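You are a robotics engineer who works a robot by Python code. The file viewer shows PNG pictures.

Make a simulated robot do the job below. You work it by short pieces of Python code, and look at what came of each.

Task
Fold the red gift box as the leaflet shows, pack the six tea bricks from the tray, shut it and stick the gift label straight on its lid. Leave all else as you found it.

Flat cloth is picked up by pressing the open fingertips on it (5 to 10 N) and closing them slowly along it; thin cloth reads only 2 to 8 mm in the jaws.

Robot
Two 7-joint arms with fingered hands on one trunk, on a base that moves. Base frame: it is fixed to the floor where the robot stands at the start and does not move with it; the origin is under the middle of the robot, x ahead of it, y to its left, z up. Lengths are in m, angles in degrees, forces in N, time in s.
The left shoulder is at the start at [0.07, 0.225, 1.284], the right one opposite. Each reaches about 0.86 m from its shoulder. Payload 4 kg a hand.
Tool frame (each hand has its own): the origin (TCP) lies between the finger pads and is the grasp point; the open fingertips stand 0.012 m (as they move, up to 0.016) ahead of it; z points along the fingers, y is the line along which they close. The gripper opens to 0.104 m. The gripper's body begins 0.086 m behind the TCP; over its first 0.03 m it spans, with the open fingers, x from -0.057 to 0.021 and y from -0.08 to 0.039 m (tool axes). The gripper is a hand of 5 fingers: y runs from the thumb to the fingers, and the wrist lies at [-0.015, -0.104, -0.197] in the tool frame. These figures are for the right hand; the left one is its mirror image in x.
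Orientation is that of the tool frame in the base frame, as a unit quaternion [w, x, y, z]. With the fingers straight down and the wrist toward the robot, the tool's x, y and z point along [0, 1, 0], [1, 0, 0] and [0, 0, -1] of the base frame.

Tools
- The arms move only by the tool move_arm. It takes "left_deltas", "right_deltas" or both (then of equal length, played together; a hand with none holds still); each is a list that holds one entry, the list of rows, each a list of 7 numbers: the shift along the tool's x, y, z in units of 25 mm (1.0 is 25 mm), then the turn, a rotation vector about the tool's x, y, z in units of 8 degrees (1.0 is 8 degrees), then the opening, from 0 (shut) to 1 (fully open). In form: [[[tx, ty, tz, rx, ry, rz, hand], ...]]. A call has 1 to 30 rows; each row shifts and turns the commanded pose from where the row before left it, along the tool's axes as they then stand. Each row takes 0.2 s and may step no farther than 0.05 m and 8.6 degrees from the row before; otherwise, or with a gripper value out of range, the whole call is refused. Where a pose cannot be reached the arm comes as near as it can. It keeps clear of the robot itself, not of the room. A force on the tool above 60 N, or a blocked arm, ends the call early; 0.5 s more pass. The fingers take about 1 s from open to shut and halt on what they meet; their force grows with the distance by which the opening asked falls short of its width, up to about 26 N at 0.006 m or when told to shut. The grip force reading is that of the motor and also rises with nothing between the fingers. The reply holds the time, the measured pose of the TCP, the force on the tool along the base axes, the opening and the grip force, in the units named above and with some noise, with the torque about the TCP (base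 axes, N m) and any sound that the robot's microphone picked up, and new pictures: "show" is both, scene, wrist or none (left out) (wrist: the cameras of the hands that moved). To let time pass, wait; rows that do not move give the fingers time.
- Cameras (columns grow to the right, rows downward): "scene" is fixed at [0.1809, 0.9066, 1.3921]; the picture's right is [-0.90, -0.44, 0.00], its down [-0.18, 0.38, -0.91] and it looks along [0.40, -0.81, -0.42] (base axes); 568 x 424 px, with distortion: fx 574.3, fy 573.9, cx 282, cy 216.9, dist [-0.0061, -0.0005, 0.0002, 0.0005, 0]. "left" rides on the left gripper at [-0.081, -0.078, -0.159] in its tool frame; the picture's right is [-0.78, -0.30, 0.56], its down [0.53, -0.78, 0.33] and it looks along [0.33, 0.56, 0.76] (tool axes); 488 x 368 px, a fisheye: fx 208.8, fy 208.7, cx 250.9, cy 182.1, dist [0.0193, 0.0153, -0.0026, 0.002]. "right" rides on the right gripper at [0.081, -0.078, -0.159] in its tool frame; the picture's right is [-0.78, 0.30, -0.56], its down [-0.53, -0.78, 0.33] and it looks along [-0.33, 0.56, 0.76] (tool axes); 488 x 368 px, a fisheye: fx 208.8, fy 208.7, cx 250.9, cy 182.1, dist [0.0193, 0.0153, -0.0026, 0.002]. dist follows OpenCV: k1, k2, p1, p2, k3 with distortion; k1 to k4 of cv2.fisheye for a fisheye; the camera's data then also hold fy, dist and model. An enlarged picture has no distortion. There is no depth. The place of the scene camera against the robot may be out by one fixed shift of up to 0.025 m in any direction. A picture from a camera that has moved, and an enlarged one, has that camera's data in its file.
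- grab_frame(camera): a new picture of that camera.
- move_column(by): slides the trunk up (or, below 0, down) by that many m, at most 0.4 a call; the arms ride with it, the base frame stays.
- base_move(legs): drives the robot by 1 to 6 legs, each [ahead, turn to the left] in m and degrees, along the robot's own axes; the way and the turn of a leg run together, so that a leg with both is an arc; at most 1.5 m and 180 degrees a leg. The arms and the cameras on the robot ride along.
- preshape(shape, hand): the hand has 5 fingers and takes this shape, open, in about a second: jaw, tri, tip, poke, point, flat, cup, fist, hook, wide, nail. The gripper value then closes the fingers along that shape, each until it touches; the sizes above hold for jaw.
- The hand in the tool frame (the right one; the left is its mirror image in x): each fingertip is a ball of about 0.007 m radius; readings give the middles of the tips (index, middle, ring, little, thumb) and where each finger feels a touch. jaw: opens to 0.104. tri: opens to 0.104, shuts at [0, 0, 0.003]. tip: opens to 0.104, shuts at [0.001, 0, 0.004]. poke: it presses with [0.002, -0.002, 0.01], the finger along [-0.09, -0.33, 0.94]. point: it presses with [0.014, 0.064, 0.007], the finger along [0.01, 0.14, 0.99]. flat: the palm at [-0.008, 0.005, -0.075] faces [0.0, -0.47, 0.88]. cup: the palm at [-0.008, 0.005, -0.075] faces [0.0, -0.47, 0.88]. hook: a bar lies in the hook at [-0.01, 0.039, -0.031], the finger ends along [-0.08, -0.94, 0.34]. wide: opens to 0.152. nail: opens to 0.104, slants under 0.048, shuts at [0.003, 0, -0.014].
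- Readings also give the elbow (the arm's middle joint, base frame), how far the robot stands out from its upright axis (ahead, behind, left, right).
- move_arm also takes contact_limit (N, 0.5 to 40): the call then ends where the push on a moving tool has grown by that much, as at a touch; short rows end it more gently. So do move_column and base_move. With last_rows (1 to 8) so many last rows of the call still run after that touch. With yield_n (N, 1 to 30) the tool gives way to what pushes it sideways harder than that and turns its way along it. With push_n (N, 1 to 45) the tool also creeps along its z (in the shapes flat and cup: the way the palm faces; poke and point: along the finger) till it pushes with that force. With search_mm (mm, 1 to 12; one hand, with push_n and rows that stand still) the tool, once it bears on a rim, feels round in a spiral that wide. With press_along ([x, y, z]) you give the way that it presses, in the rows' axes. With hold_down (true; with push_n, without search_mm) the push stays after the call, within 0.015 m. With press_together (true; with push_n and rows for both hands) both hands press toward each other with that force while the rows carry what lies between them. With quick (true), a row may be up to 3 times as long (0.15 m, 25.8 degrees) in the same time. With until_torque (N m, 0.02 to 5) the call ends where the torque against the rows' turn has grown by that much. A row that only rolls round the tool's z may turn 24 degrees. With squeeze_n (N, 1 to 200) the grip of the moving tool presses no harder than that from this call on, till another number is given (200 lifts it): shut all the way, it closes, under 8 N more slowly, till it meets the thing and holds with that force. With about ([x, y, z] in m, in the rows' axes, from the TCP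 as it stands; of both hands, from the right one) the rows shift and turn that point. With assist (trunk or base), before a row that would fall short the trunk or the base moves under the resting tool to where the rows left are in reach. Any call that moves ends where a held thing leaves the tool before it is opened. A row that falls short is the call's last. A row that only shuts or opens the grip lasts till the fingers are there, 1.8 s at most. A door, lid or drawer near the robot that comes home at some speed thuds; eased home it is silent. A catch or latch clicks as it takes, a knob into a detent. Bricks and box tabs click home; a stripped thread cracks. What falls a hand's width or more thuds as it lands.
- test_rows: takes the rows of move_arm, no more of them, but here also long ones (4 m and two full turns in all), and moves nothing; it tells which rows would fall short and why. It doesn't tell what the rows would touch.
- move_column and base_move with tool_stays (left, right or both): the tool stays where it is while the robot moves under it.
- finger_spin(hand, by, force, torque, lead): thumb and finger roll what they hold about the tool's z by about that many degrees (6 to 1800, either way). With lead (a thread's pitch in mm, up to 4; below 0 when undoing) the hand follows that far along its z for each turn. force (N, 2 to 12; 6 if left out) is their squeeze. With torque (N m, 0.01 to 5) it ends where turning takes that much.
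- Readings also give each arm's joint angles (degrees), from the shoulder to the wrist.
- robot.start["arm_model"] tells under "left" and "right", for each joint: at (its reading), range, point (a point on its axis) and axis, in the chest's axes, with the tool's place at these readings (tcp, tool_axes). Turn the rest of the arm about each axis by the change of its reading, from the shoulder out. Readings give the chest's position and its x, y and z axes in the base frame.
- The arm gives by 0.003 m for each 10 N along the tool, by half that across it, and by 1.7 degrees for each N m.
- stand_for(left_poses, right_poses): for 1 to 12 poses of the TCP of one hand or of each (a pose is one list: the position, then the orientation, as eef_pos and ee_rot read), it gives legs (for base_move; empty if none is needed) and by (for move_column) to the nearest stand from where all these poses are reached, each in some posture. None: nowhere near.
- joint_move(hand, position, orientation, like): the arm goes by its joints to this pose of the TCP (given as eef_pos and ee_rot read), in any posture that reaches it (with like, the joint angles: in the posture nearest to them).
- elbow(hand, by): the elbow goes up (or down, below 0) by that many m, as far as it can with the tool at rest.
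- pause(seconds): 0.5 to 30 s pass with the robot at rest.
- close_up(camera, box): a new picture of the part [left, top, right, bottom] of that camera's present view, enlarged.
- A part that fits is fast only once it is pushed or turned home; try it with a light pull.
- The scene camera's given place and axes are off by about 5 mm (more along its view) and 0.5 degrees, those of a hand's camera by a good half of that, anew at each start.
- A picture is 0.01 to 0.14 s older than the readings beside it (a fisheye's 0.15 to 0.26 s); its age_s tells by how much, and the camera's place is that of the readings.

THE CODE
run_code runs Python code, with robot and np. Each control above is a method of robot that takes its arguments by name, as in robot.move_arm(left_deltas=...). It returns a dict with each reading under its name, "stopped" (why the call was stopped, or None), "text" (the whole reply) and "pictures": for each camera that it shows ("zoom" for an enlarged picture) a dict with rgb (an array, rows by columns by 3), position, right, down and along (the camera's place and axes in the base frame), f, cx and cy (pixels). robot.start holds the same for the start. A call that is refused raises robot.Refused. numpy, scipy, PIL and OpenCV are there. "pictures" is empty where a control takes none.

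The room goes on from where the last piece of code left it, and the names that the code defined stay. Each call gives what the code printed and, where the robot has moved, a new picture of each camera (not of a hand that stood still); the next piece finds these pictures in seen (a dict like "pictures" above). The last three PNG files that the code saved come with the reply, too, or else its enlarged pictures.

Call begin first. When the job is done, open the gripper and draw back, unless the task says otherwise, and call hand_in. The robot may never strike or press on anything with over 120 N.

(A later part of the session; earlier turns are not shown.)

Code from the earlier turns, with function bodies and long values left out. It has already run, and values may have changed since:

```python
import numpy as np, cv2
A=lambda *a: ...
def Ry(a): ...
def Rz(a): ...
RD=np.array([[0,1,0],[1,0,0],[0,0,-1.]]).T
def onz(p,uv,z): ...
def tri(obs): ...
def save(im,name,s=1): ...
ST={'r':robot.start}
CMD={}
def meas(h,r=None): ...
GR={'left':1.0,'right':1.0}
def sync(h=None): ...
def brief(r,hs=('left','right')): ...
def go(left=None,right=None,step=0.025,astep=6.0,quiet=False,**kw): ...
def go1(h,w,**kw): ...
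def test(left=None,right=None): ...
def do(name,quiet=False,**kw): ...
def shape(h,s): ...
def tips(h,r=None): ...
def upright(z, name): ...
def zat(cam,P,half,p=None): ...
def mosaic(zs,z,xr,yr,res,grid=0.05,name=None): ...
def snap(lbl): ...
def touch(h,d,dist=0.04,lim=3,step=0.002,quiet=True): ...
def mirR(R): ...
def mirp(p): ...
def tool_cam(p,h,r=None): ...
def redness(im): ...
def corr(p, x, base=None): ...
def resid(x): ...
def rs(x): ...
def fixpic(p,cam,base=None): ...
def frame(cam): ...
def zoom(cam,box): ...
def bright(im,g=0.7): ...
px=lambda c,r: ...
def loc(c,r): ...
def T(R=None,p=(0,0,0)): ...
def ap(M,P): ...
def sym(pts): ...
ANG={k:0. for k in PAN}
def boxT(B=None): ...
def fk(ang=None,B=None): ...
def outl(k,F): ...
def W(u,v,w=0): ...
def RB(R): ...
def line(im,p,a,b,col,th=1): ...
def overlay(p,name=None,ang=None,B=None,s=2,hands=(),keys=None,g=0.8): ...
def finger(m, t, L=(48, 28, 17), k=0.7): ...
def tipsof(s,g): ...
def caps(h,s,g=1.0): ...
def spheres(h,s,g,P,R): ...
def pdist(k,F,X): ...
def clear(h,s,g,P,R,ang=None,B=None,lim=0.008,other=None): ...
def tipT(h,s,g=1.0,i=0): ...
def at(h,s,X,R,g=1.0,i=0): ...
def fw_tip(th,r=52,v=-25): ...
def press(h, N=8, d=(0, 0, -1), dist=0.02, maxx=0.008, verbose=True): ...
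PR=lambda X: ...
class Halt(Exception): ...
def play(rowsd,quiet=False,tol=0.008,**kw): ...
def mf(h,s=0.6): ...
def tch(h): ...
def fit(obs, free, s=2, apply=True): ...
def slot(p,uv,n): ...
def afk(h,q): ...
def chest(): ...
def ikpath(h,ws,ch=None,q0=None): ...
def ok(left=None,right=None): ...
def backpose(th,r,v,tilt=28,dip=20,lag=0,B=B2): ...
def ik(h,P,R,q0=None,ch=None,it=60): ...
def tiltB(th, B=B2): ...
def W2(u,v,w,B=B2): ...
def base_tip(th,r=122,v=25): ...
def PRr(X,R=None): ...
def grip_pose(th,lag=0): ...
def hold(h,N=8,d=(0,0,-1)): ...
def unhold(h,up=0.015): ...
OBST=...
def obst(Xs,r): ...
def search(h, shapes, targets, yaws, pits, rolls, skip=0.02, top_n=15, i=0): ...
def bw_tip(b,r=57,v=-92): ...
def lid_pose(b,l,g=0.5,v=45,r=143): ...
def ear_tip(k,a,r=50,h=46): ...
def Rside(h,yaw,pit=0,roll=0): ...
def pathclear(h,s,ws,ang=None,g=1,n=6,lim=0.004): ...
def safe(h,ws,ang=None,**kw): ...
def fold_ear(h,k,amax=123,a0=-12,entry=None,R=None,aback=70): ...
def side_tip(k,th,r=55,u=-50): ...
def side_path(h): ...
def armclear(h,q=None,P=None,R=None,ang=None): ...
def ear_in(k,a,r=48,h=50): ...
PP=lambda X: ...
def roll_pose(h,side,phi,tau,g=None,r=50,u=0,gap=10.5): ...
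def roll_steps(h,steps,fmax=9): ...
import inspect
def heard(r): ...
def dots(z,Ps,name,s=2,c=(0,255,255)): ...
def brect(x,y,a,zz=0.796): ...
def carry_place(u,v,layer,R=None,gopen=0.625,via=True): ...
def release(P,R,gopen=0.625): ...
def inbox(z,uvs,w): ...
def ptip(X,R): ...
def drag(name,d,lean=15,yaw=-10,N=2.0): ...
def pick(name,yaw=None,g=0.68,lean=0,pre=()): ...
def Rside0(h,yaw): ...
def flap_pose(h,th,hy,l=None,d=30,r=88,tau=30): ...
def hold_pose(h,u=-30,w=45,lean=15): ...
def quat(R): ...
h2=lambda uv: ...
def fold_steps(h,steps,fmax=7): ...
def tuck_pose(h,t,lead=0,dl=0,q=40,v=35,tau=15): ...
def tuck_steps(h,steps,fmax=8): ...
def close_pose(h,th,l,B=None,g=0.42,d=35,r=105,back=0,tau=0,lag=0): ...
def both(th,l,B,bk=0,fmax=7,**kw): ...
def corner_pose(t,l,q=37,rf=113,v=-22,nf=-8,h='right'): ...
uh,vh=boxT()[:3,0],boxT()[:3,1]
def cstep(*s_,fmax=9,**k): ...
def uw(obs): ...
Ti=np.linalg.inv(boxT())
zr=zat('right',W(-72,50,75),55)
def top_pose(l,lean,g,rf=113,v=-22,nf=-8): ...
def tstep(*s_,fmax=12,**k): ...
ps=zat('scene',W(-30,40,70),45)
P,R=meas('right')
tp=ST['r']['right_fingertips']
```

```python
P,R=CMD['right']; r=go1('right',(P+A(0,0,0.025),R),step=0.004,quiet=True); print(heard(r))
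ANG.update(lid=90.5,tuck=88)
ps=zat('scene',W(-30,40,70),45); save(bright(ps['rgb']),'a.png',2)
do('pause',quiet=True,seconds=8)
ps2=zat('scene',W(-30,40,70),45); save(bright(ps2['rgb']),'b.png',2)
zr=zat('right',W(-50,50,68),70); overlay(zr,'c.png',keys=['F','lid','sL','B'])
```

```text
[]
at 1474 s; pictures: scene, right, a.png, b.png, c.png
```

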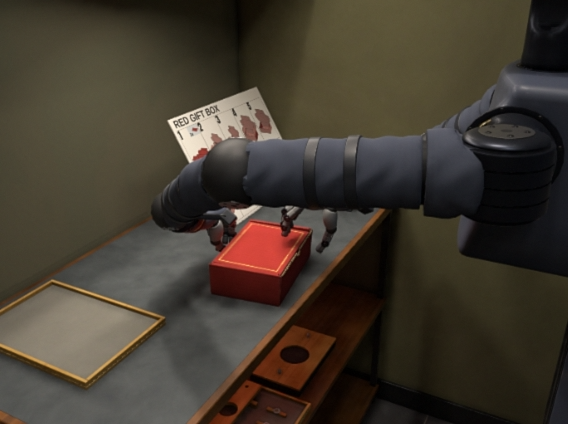

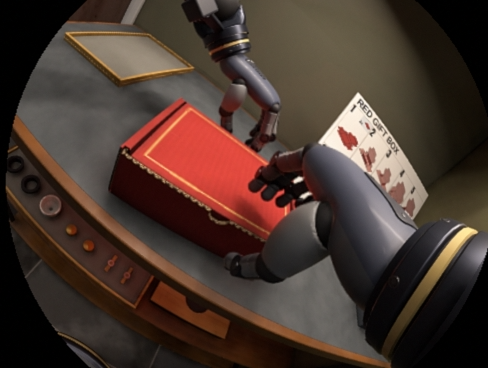

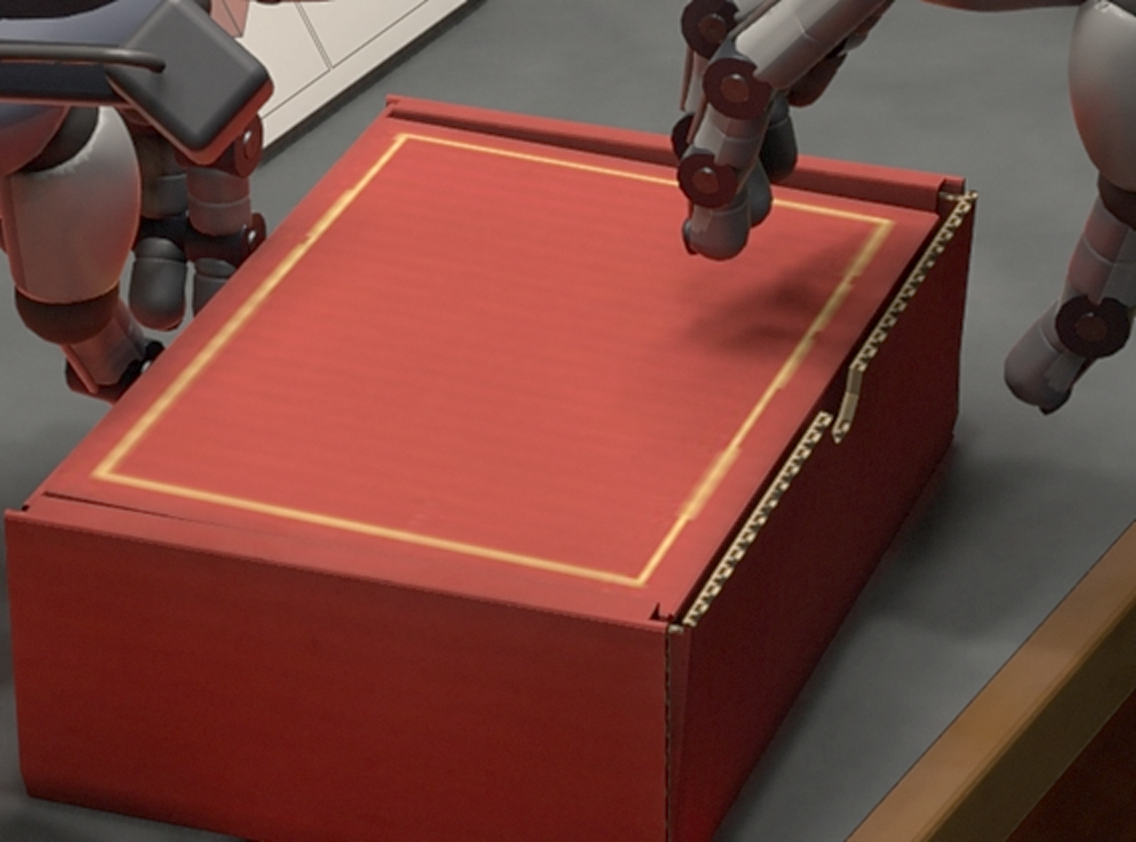

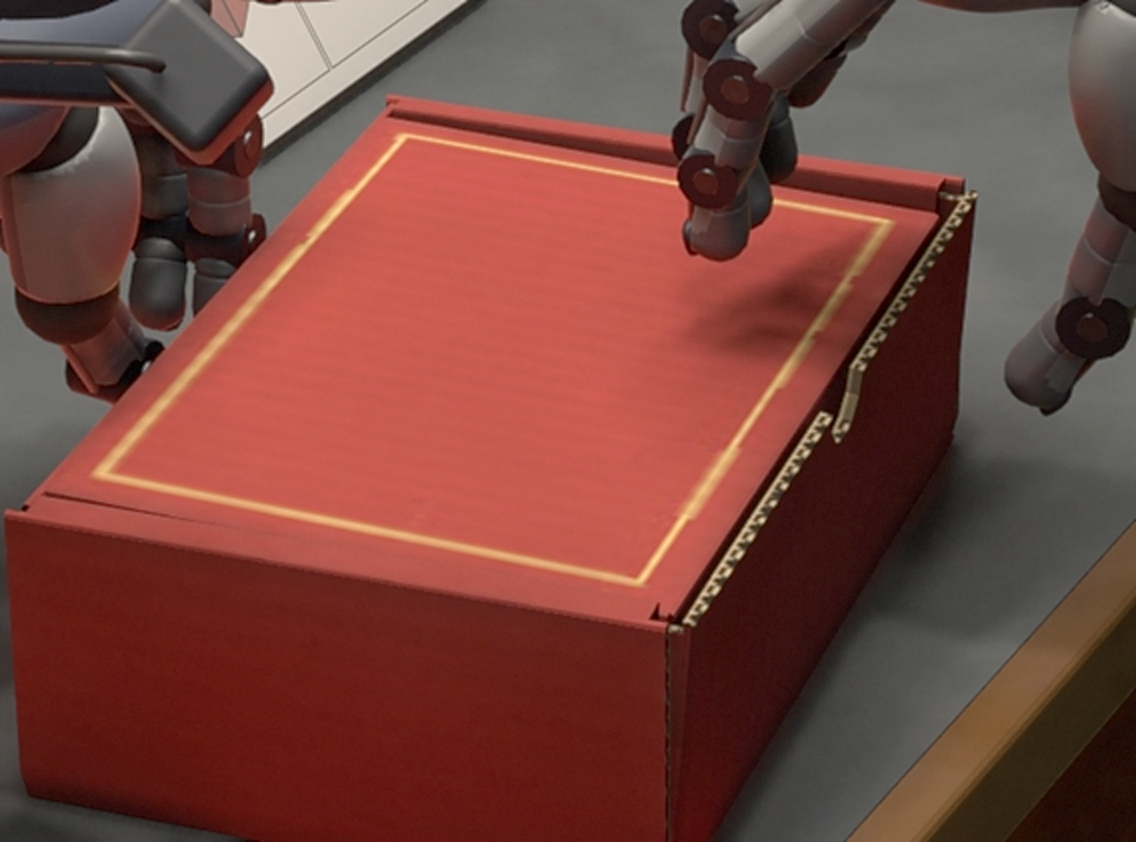

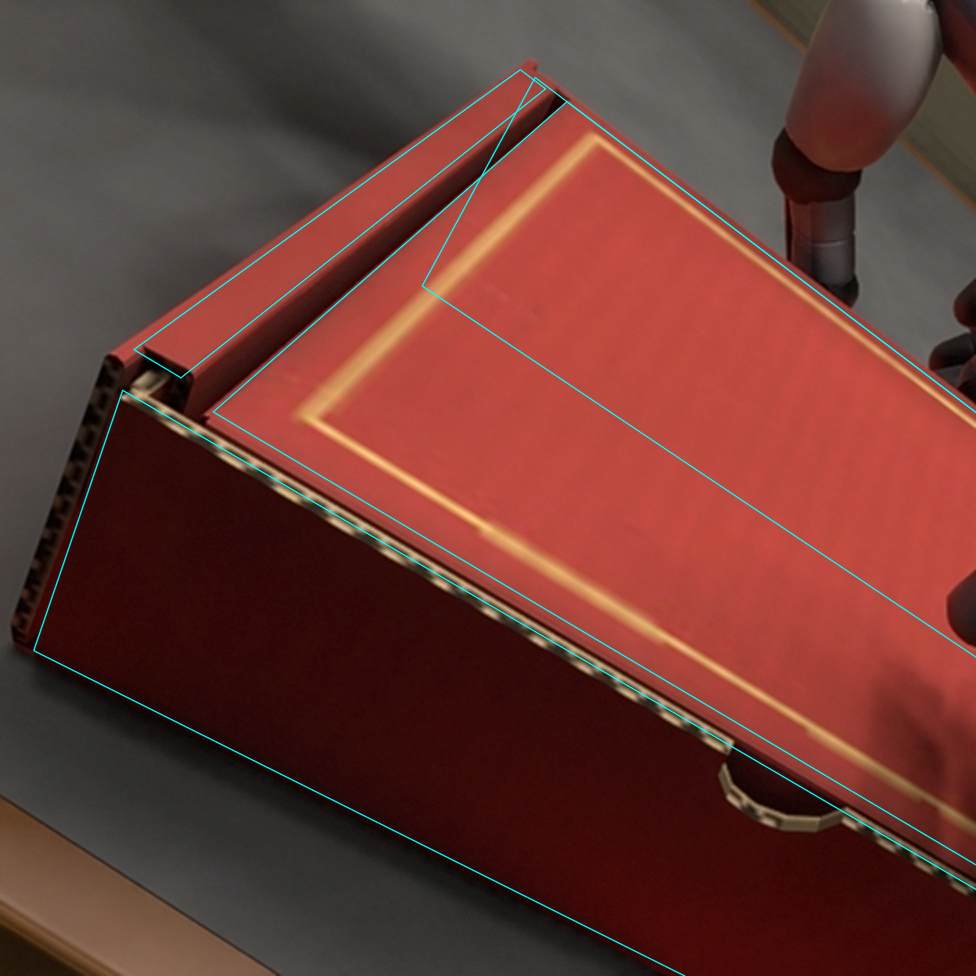

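```python
R=RB(Ry(-25)@RD); g=0.6
def thumb_at(u,w,v=-22): return (at('right','jaw',W(u,v,w),R,g,i=4),R,g)
print(clear('right','jaw',g,*thumb_at(-80,58)[:2],lim=0.012))
safe('right',[thumb_at(-95,58)],step=0.006)
for u in (-84,-81,-79,-77,-75):
    go1('right',thumb_at(u,58),step=0.002,quiet=True); f=mf('right'); print(u,f,ST['r']['left_mean force'],tch('right'))
    if f[0]<-4.5: break
ps=zat('scene',W(-60,60,60),30); save(bright(ps['rgb']),'a.png',1.5)
go1('right',thumb_at(-95,58),step=0.003,quiet=True); do('pause',quiet=True,seconds=1)
ps=zat('scene',W(-60,60,60),30); save(bright(ps['rgb']),'b.png',1.5)
```

```text
{'F': ('t2', -3), 'lid': ('t2', 5), 'tuck': ('t2', 3)}
-84 [ 0.03  0.45 -0.21] [0.1, 0.2, 0.43] None
-81 [-1.51  0.1   0.29] [0.28, 0.16, 0.23] [None, None, None, None, [-0.0003, -0.0339, 0.0053]]
-79 [-2.9  -0.02  0.27] [1.6, 0.29, -0.08] [None, None, None, None, [0.0, -0.0343, 0.006]]
-77 [-3.07 -0.52 -0.05] [1.98, 0.59, -0.01] [None, None, None, None, [-0.0002, -0.0329, 0.005]]
-75 [-3.49 -0.54  0.07] [2.69, 0.56, -0.28] [None, None, None, None, [-0.0001, -0.0348, 0.0047]]
at 1485 s; pictures: scene, right, a.png, b.png
```

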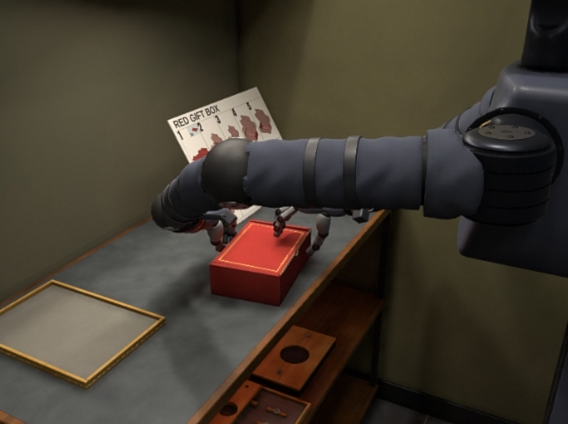

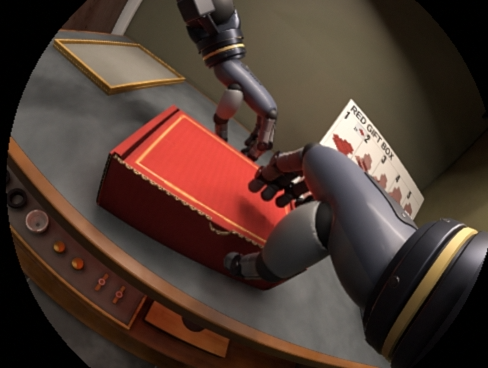

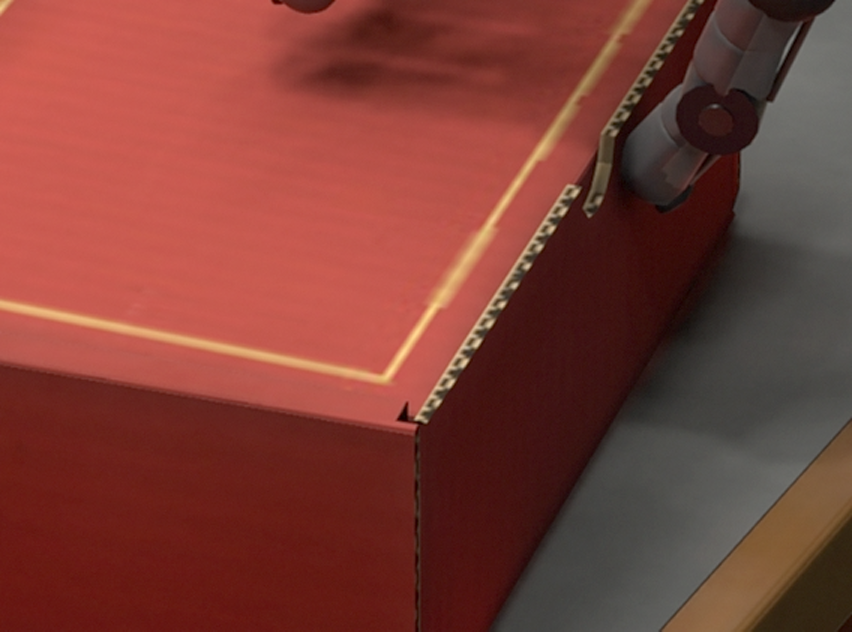

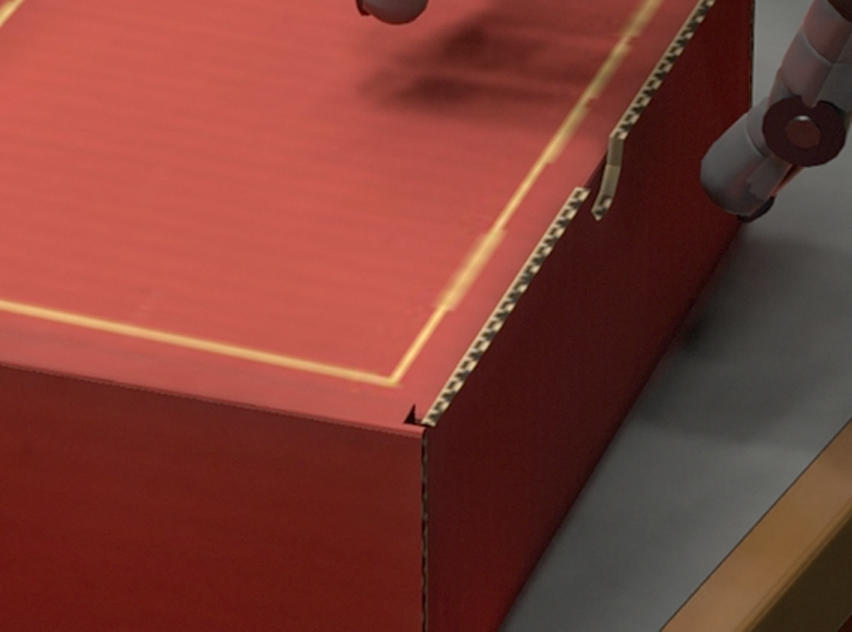

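```python
ANG.update(F=90)
P,R=CMD['right']; go1('right',(P-uh*0.02+A(0,0,0.06),R),step=0.01,quiet=True)
P,R=CMD['left']; go1('left',(P+uh*0.015,R),step=0.005,quiet=True)
safe('left',[(P+uh*0.02+vh*0.03+A(0,0,0.07),R,0.15),(W(40,200,150),Rside('left',-60,-20,0),0.3),(W(-30,200,130),Rside('left',-30,-10,0),0.3)])
Rv=Rz(-40)@Ry(-35)@RD
print(ok(right=[(A(0.66,-0.30,0.97),Rside('right',0,-20,0)),(A(0.72,-0.50,0.97),Rv)]))
safe('right',[(A(0.66,-0.30,0.97),Rside('right',0,-20,0),0.6),(A(0.72,-0.50,0.97),Rv,1.0)])
do('pause',quiet=True,seconds=0.5)
z8=zat('right',A(0.87,-0.47,0.85),60); save(z8['rgb'],'a.png',2)
```

```text
True
at 1497 s; pictures: scene, right, left, a.png
```

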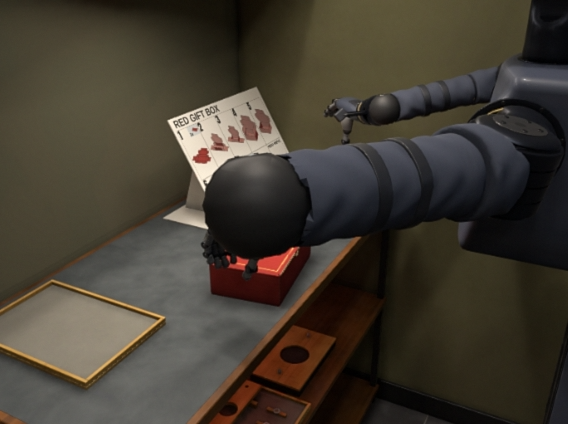

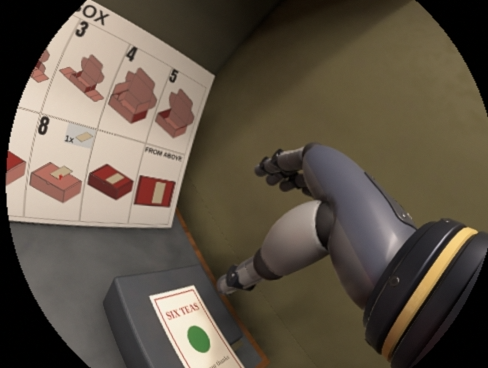

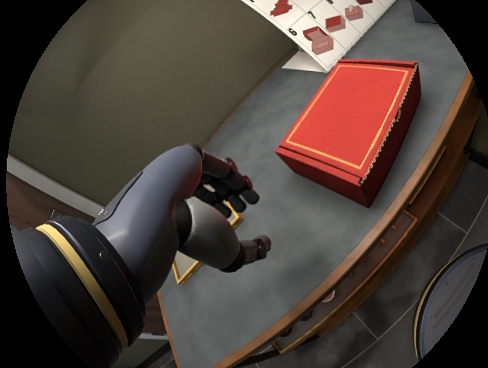

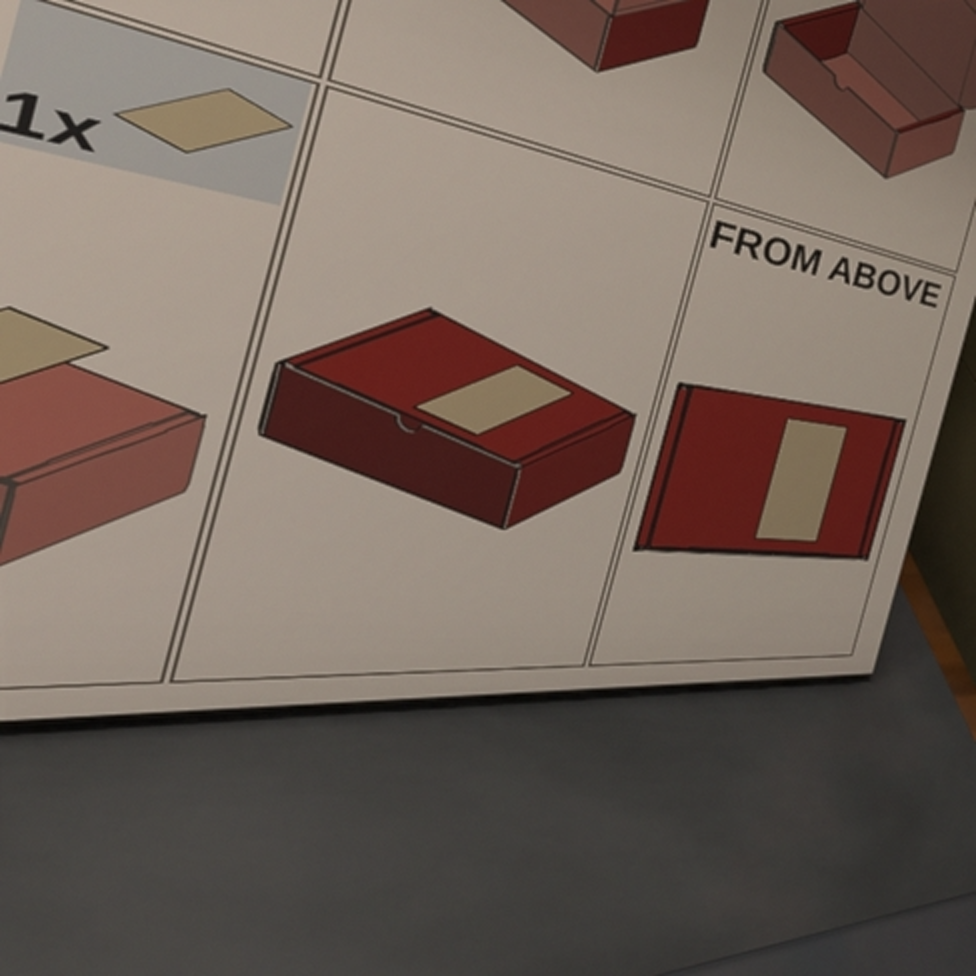

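```python
pr=frame('right'); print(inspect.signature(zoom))
r=robot.close_up(camera='right',box=[128,168,182,216]); za=r['pictures']['zoom']; save(za['rgb'],'a.png',2); print(za['rgb'].shape)
zd=zat('right',A(0.66,-0.47,0.86),75); save(zd['rgb'],'b.png',2)
```

```text
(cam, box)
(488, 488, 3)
at 1497 s; pictures: a.png, b.png
```

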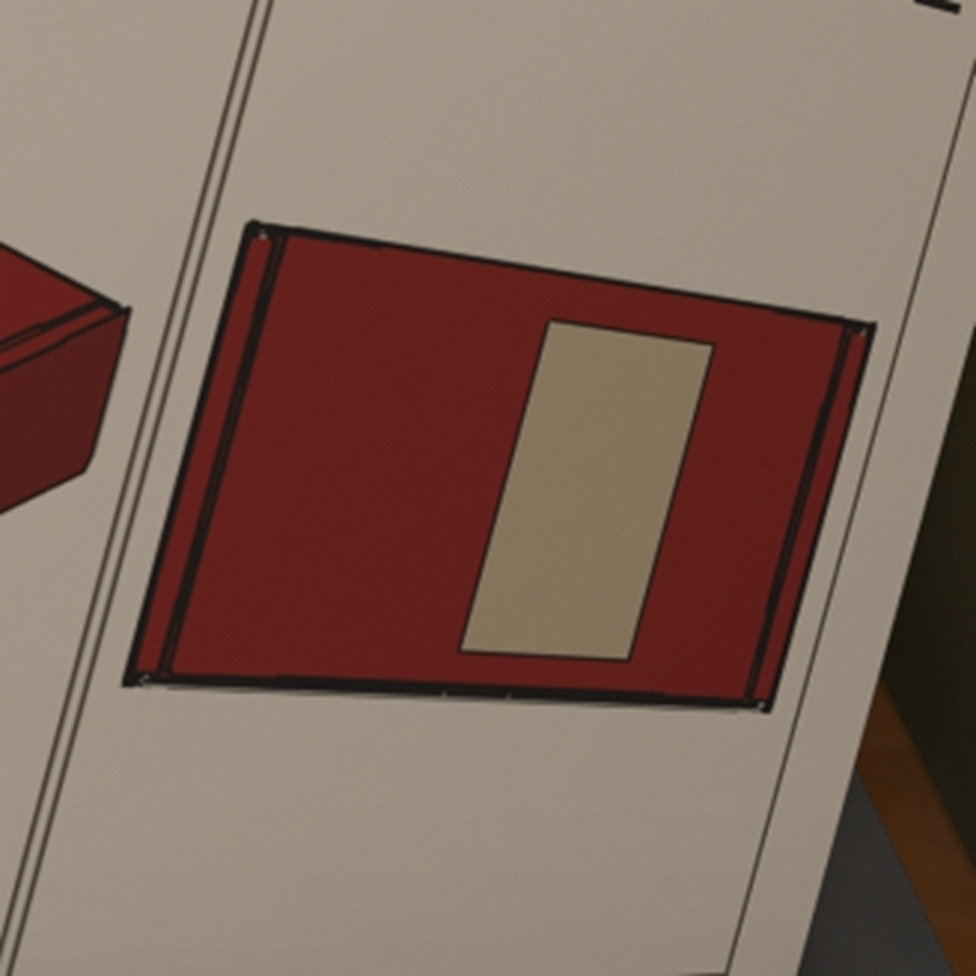

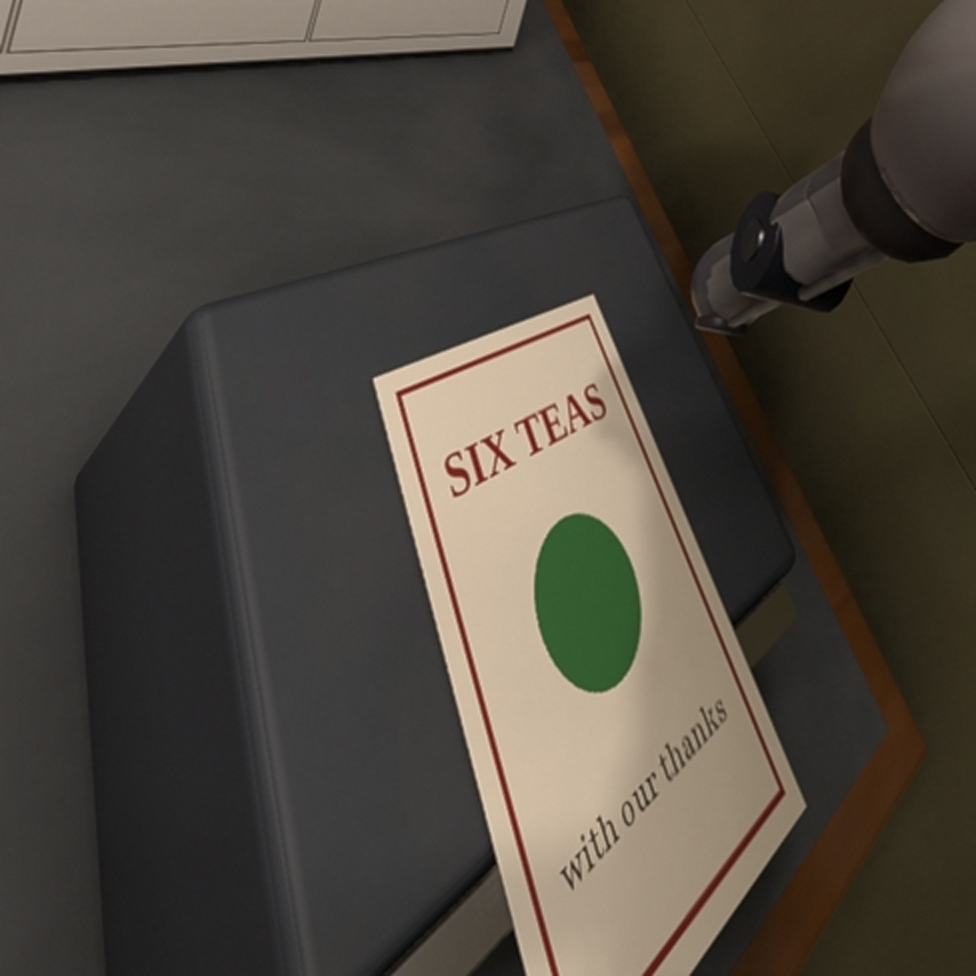

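```python
import cv2
H=cv2.getPerspectiveTransform(np.float32([(251,223),(874,325),(768,710),(125,684)]),np.float32([(72.5,109.5),(72.5,-109.5),(-72.5,-109.5),(-72.5,109.5)]))
c=cv2.perspectiveTransform(np.float32([[(550,320),(713,344),(629,660),(459,651),(444,693),(509,696),(286,237),(843,326)]]),H)[0]; print(c.round(1),c[:4].mean(0))
zd0=zd
Rv2=Rz(-60)@Ry(-60)@RD
ws=[(A(0.56,-0.44,0.96),Rz(-40)@Ry(-45)@RD,1.0),(A(0.52,-0.46,0.88),Rz(-25)@Ry(-70)@RD,1.0)]
print(ok(right=ws),pathclear('right','jaw',ws,None,1.0),armclear('right',P=ws[1][0],R=ws[1][1]))
```

```text
[[ 56.8   9.8]
 [ 56.9 -49.6]
 [-56.7 -50.6]
 [-56.7   9.9]
 [-71.2  11. ]
 [-71.3 -11.3]
 [ 70.   98.5]
 [ 70.3 -97.2]] [  0.0657 -20.1429]
right hand would fall short: row 1 (row 1: joint 4 at its end (1 is at the shoulder); short by 0.014 m and 1.0 degrees; another posture of the arm reaches the last pose; with assist the robot looks for a place from which the rows are in reach)
right fingertips at the last pose, as now bent (base frame): [[0.542, -0.463, 0.934], [0.536, -0.479, 0.934], [0.525, -0.493, 0.936], [0.502, -0.499, 0.94], [0.502, -0.451, 0.824]]
False True ('SR', 355, 'table', 223, 'obst', 235, array([ 0.24, -0.55,  1.1 ]))
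at 1497 s; pictures: scene
```

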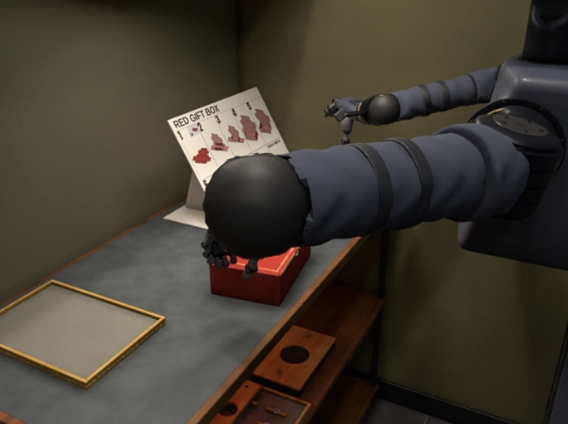

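```python
r=do('base_move',quiet=True,legs=[[-0.15,0.0]]); sync(); print(r['chest position'],CMD['right'][0],CMD['left'][0])
ws=[(A(0.52,-0.47,0.95),Rz(-25)@Ry(-50)@RD,0.6),(A(0.54,-0.50,0.87),Rz(-15)@Ry(-85)@RD,0.6)]
print(ok(right=ws),pathclear('right','jaw',ws,None,1.0),armclear('right',P=ws[1][0],R=ws[1][1]),clear('right','jaw',0.6,*ws[1][:2],lim=0.05))
```

```text
[0.0186, -0.0009, 1.1763] [ 0.5682 -0.4995  0.9705] [0.489  0.1665 0.9119]
True True ('SR', 391, 'table', 190, 'obst', 210, array([ 0.14, -0.51,  1.02])) {'table': ('t2', 46)}
at 1499 s; pictures: scene, right, left
```

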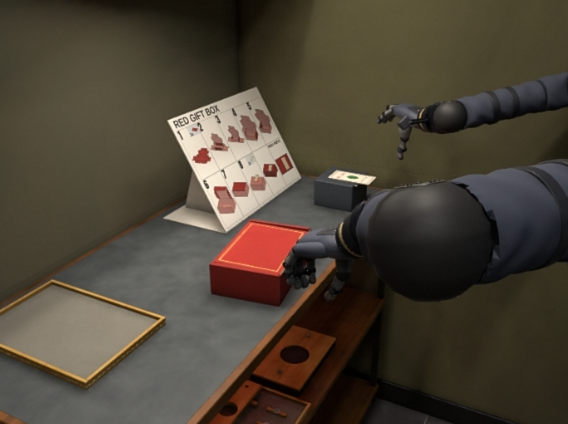

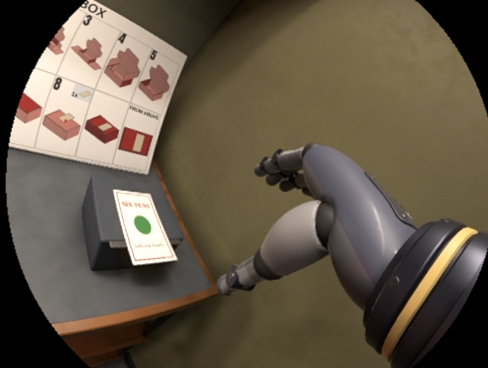

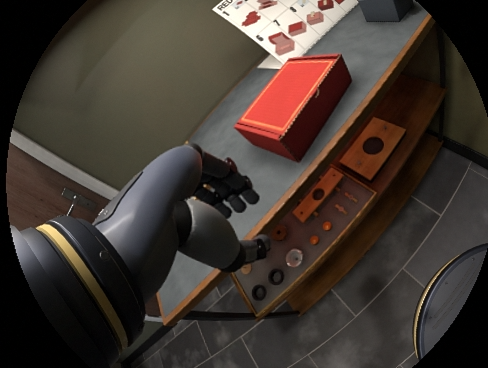

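```python
pl=frame('left'); save(bright(pl['rgb']),'a.png',2)
zd1=zat('right',A(0.65,-0.47,0.86),55); save(zd1['rgb'],'b.png',2)
```

```text
at 1499 s; pictures: a.png, b.png
```

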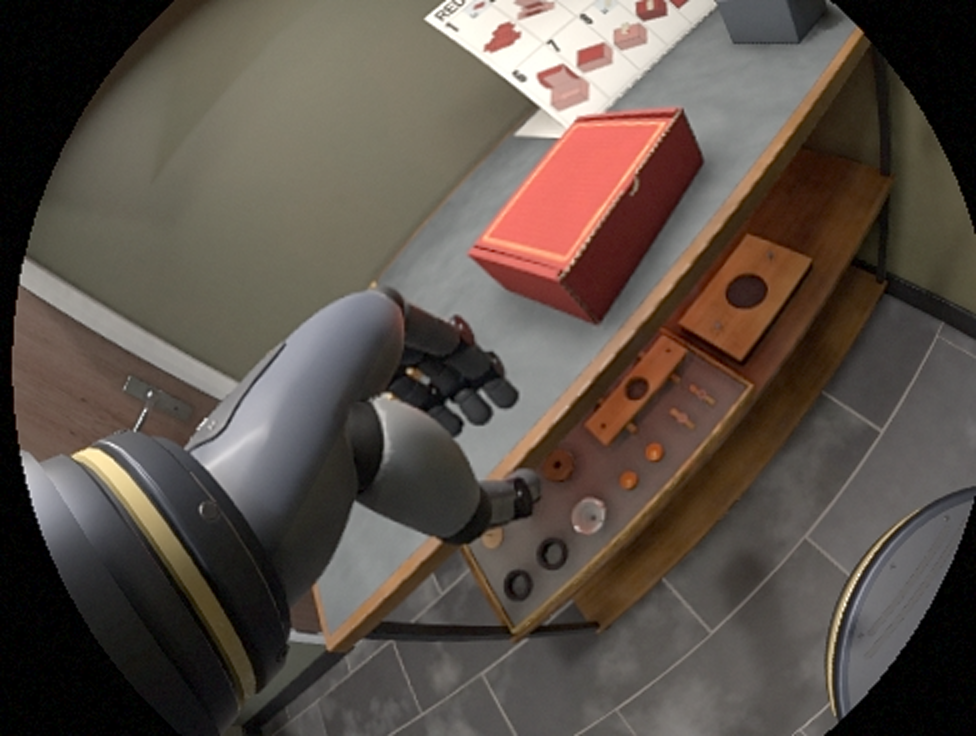

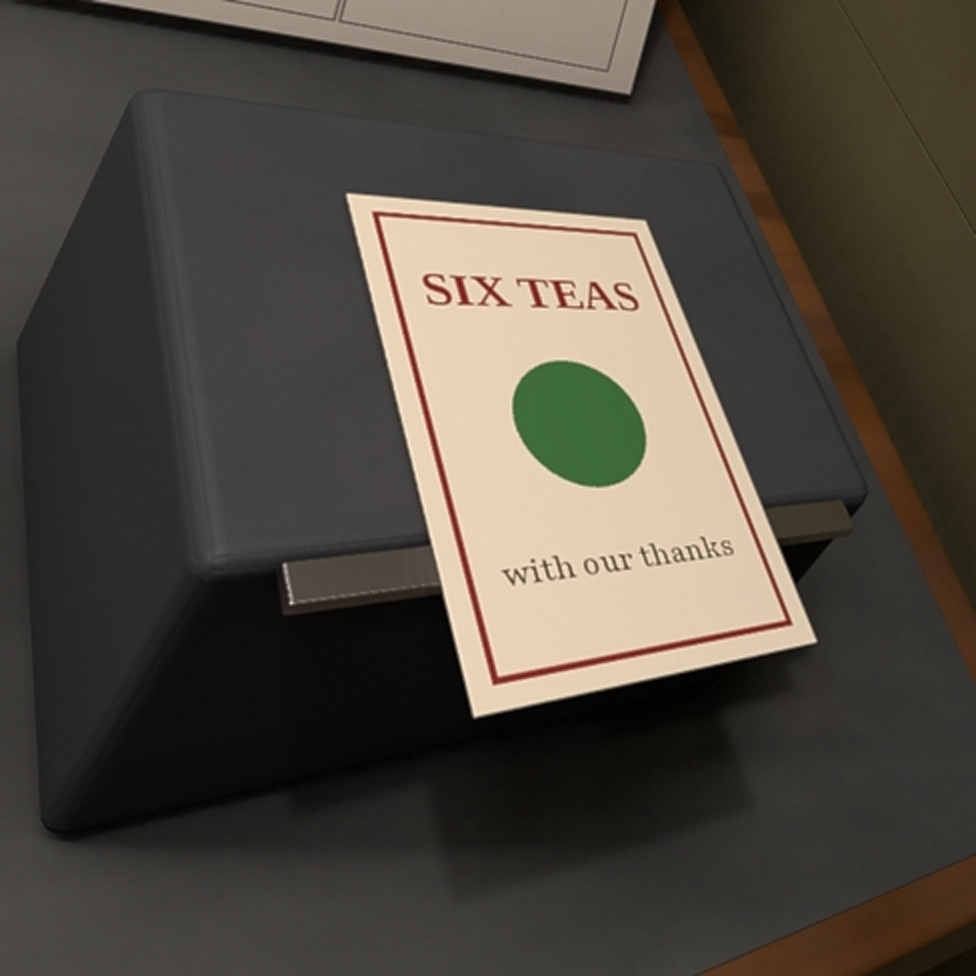

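```python
print(onz(pl,h2((886,293)),0.0),onz(pl,h2((974,338)),0.0))
for k,a_,b_ in (('FL',(373,379),(346,193)),('FR',(595,295),(645,219)),('NR',(807,806),(817,642)),('iFL',(397,393),(374,212)),('iFR',(591,315),(640,232)),('iNR',(784,794),(793,624)),('lipR',(798,622),(853,530)),('dispFL',(203,318),(147,100))):
    print(k,tri([(zd0,h2(a_)),(zd1,h2(b_))]))
for zz in (0.865,0.869): print(zz,[np.ravel(onz(zd1,h2(u_),zz)).round(4) for u_ in ((346,193),(645,219),(817,642),(475,717))])
```

```text
[[ 0.5705 -0.6308  0.    ]] [[ 0.3041 -0.626   0.    ]]
FL (array([ 0.7121, -0.442 ,  0.8569]), array([0.0007, 0.0007]))
FR (array([ 0.7099, -0.5011,  0.858 ]), array([0.0011, 0.0011]))
NR (array([ 0.597 , -0.4981,  0.8581]), array([0.001, 0.001]))
iFL (array([ 0.7074, -0.4459,  0.8568]), array([0.0007, 0.0007]))
iFR (array([ 0.7056, -0.4983,  0.8576]), array([0.0007, 0.0007]))
iNR (array([ 0.6017, -0.4946,  0.858 ]), array([0.0007, 0.0007]))
lipR (array([ 0.6199, -0.5174,  0.8571]), array([0.0008, 0.0008]))
dispFL (array([ 0.7381, -0.4161,  0.8526]), array([0.001, 0.001]))
0.865 [array([ 0.7031, -0.437 ,  0.865 ]), array([ 0.7018, -0.494 ,  0.865 ]), array([ 0.5934, -0.4913,  0.865 ]), array([ 0.595 , -0.4344,  0.865 ])]
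0.869 [array([ 0.6989, -0.435 ,  0.869 ]), array([ 0.6976, -0.4908,  0.869 ]), array([ 0.5915, -0.4881,  0.869 ]), array([ 0.5931, -0.4324,  0.869 ])]
at 1499 s; pictures: none, as the robot has not moved
```

```python
LABC=A(0.6545,-0.470,0.8575); LY=-1.5
RL=Rz(LY)@Ry(-90)@RD
Pn=LABC+Rz(LY)@A(-0.0565,0,0)   # middle of the near edge
OBST[:]=[o for o in OBST if o[2]!='disp']+[((0.62,-0.54,0.7),(0.745,-0.405,0.857),'disp')]
shape('right','tri')
ws=[(A(0.52,-0.46,0.94),Rz(-10)@Ry(-55)@RD,0.4),(Pn+A(-0.06,0,0.005),RL,0.4)]
print(ok(right=ws+[(Pn+A(0.006,0,0),RL,0.3)]),armclear('right',P=Pn,R=RL),clear('right','tri',0.3,Pn+A(0.006,0,0),RL,lim=0.05))
safe('right',ws[:1]); print(ST['r']['right_elbow']); safe('right',ws[1:]); print(ST['r']['right_elbow'],ST['r']['right_joint angles'])
do('pause',quiet=True,seconds=0.5)
zd2=zat('right',Pn+A(0.01,0,0),40); save(bright(zd2['rgb']),'b.png',2)
ps=zat('scene',Pn+A(0.02,0,0),35); save(bright(ps['rgb']),'a.png',2)
```

```text
right hand would fall short: row 3 (row 3: joint 7 at its end (1 is at the shoulder); short by 0.039 m and 0.0 degrees; another posture of the arm reaches the last pose; with assist the robot looks for a place from which the rows are in reach)
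right fingertips at the last pose, as now bent (base frame): [[0.607, -0.459, 0.915], [0.607, -0.477, 0.916], [0.552, -0.492, 0.849], [0.546, -0.504, 0.849], [0.605, -0.468, 0.798]]
False ('base', 366, 'table', 127, 'obst', 177, array([ 0.15, -0.34,  0.87])) {'table': ('t0', 29)}
[0.0941, -0.5546, 1.1673]
[0.1666, -0.5046, 1.0136] [26.6, 61.5, -82.2, 70.3, -93.2, -93.5, 170.5]
at 1504 s; pictures: scene, right, b.png, a.png
```

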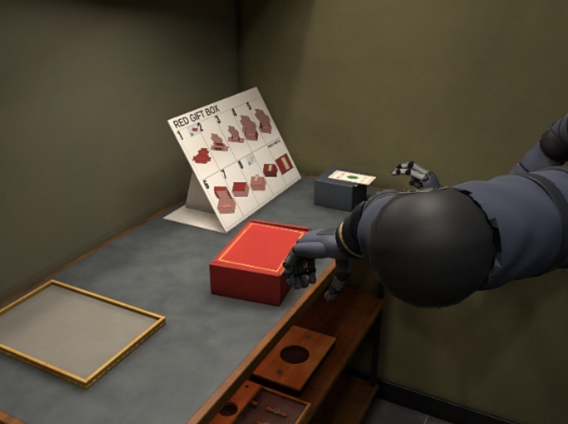

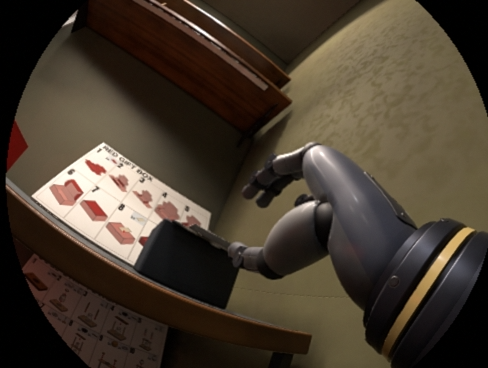

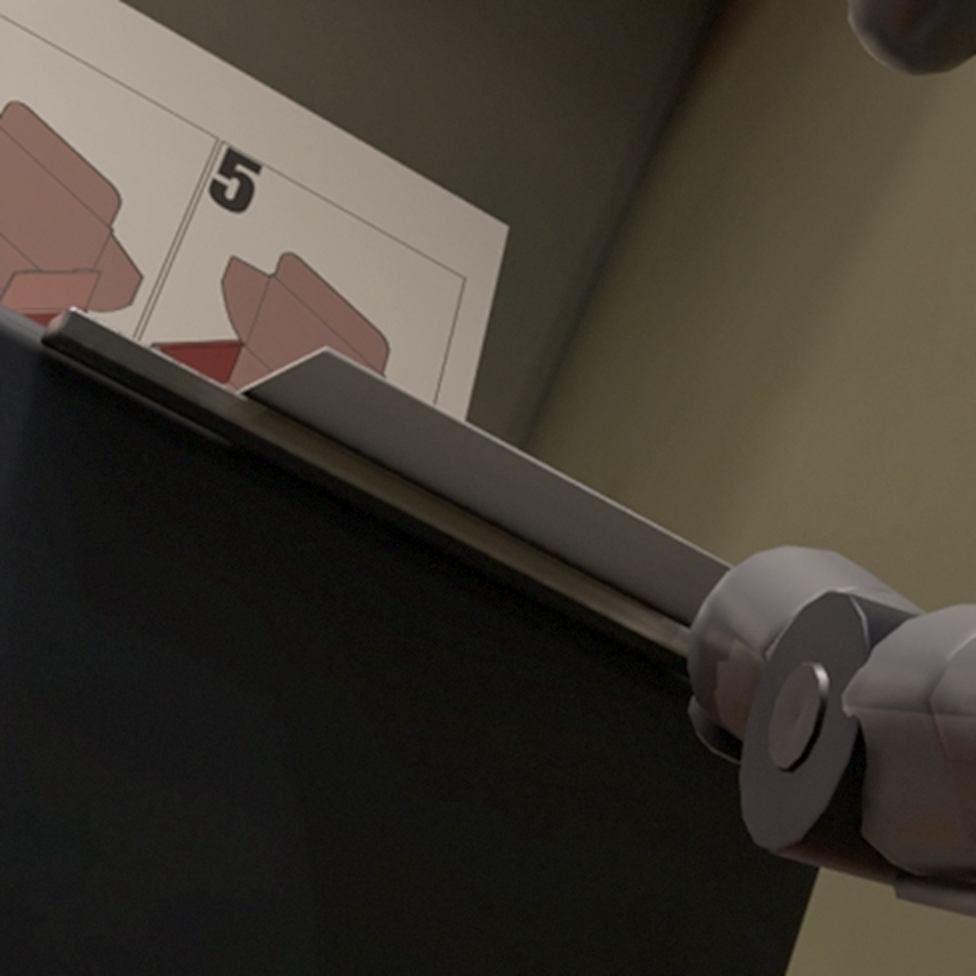

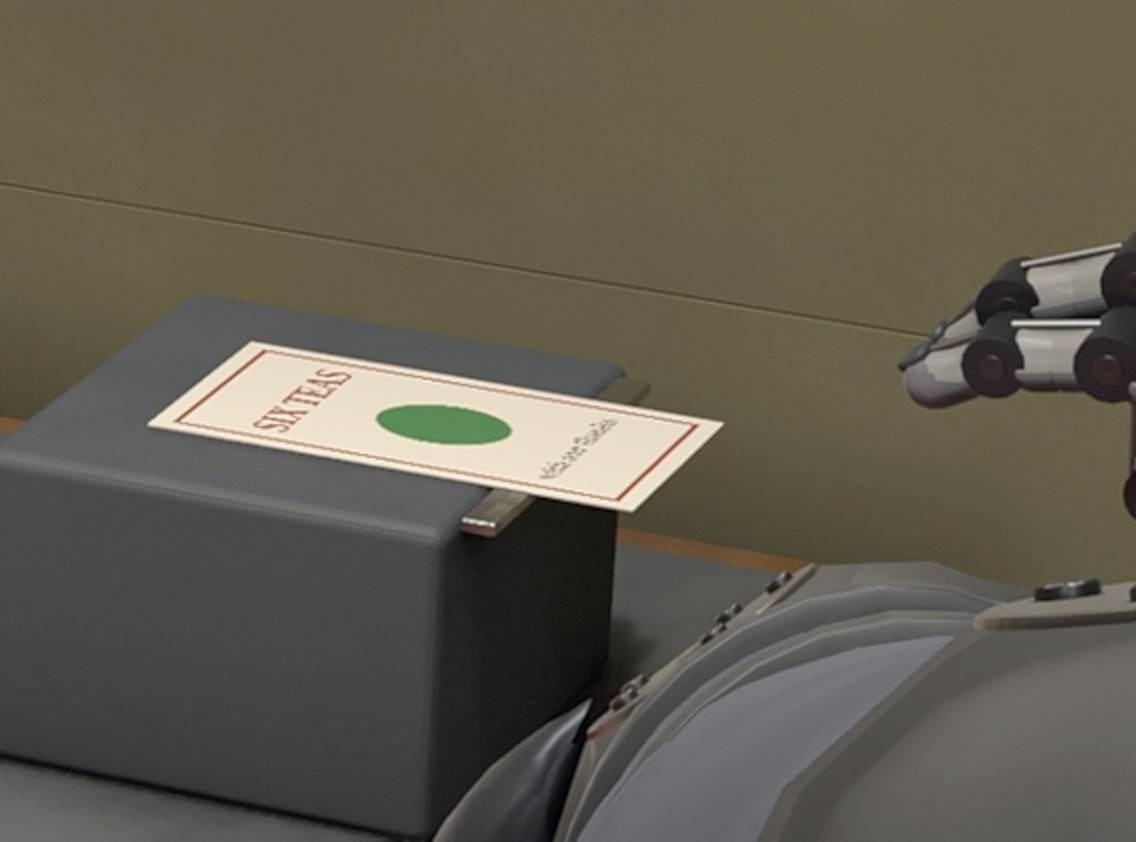

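```python
print(tri([(zd1,h2((475,717))),(zd2,h2((327,348)))]), tri([(zd1,h2((290,603))),(zd2,h2((73,310)))]))
r=do('elbow',quiet=True,hand='right',by=-0.15); sync(); print(r['right_joint angles'],r['right_elbow'],r['right_force'])
print(ok(right=[(Pn+A(0.006,0,0),RL,0.3),(Pn+A(-0.02,0,0.04),RL,0.0)]))
```

```text
(array([ 0.5999, -0.4407,  0.8545]), array([0.0011, 0.0011])) (array([ 0.6253, -0.4216,  0.8535]), array([0.0011, 0.0011]))
[10.4, 58.6, -55.5, 70.8, -105.4, -84.2, 171.7] [0.1338, -0.4963, 0.9912] [-0.4, -0.4, 0.5]
right hand would fall short: row 1 (row 1: joint 7 at its end (1 is at the shoulder); short by 0.03 m and 0.0 degrees; another posture of the arm reaches the last pose; with assist the robot looks for a place from which the rows are in reach)
right fingertips at the last pose, as now bent (base frame): [[0.582, -0.459, 0.924], [0.581, -0.477, 0.924], [0.522, -0.492, 0.889], [0.515, -0.503, 0.888], [0.581, -0.468, 0.867]]
False
at 1505 s; pictures: scene, right
```

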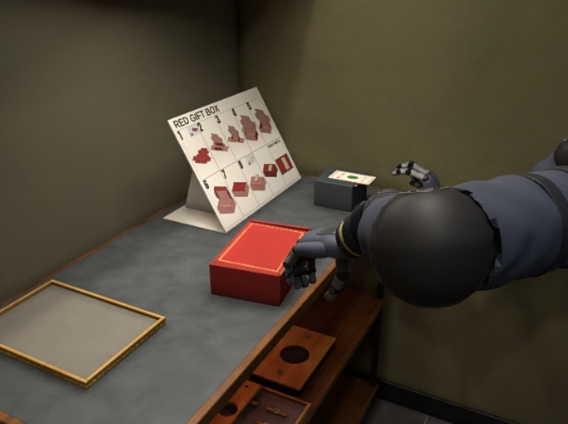

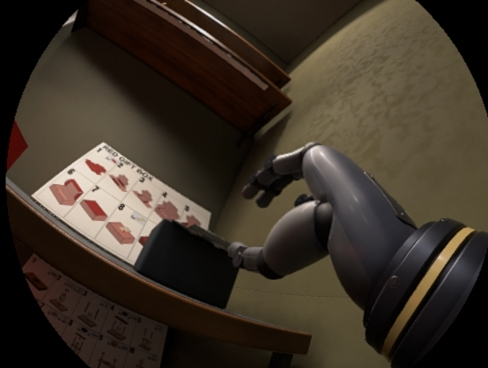

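```python
LABC[2]=0.856; Pn=LABC+Rz(LY)@A(-0.0555,0,0)
for q0 in ([0,25,-20,95,60,70,0],[0,20,0,80,90,70,0],[0,20,20,80,100,70,-20]):
    try: print(ik('right',Pn,RL,q0=np.array(q0,float)))
    except Exception as e: print(e)
safe('right',[(A(0.50,-0.44,0.90),Rz(-5)@Ry(-75)@RD,0.4),(A(0.52,-0.34,0.99),Ry(-55)@RD,0.4)])
print(ST['r']['right_joint angles'],ST['r']['right_elbow'])
```

```text
(array([  8.304 ,  40.3028, -22.4226,  57.3304,  43.6693,  67.2111,   5.0519]), np.float64(5.118808027497763e-16), np.float64(47.78887152067401), array([ 0.1433, -0.4322,  0.9182]), array([ 0.4014, -0.4784,  0.7516]))
(array([  8.7347,  41.0595, -24.2717,  57.3306,  45.4678,  67.8254,   4.3768]), np.float64(4.840156645096948e-16), np.float64(47.174565348252415), array([ 0.1446, -0.4351,  0.9209]), array([ 0.4014, -0.4784,  0.7516]))
(array([  8.0288,  39.7756, -21.1652,  57.3302,  42.4213,  66.7996,   5.5307]), np.float64(6.907320103241376e-16), np.float64(48.200424324093674), array([ 0.1425, -0.4301,  0.9163]), array([ 0.4014, -0.4784,  0.7516]))
[9.0, 90.0, -44.6, 133.6, -47.9, -54.8, 122.5] [0.1042, -0.5534, 1.1566]
at 1507 s; pictures: scene, right
```

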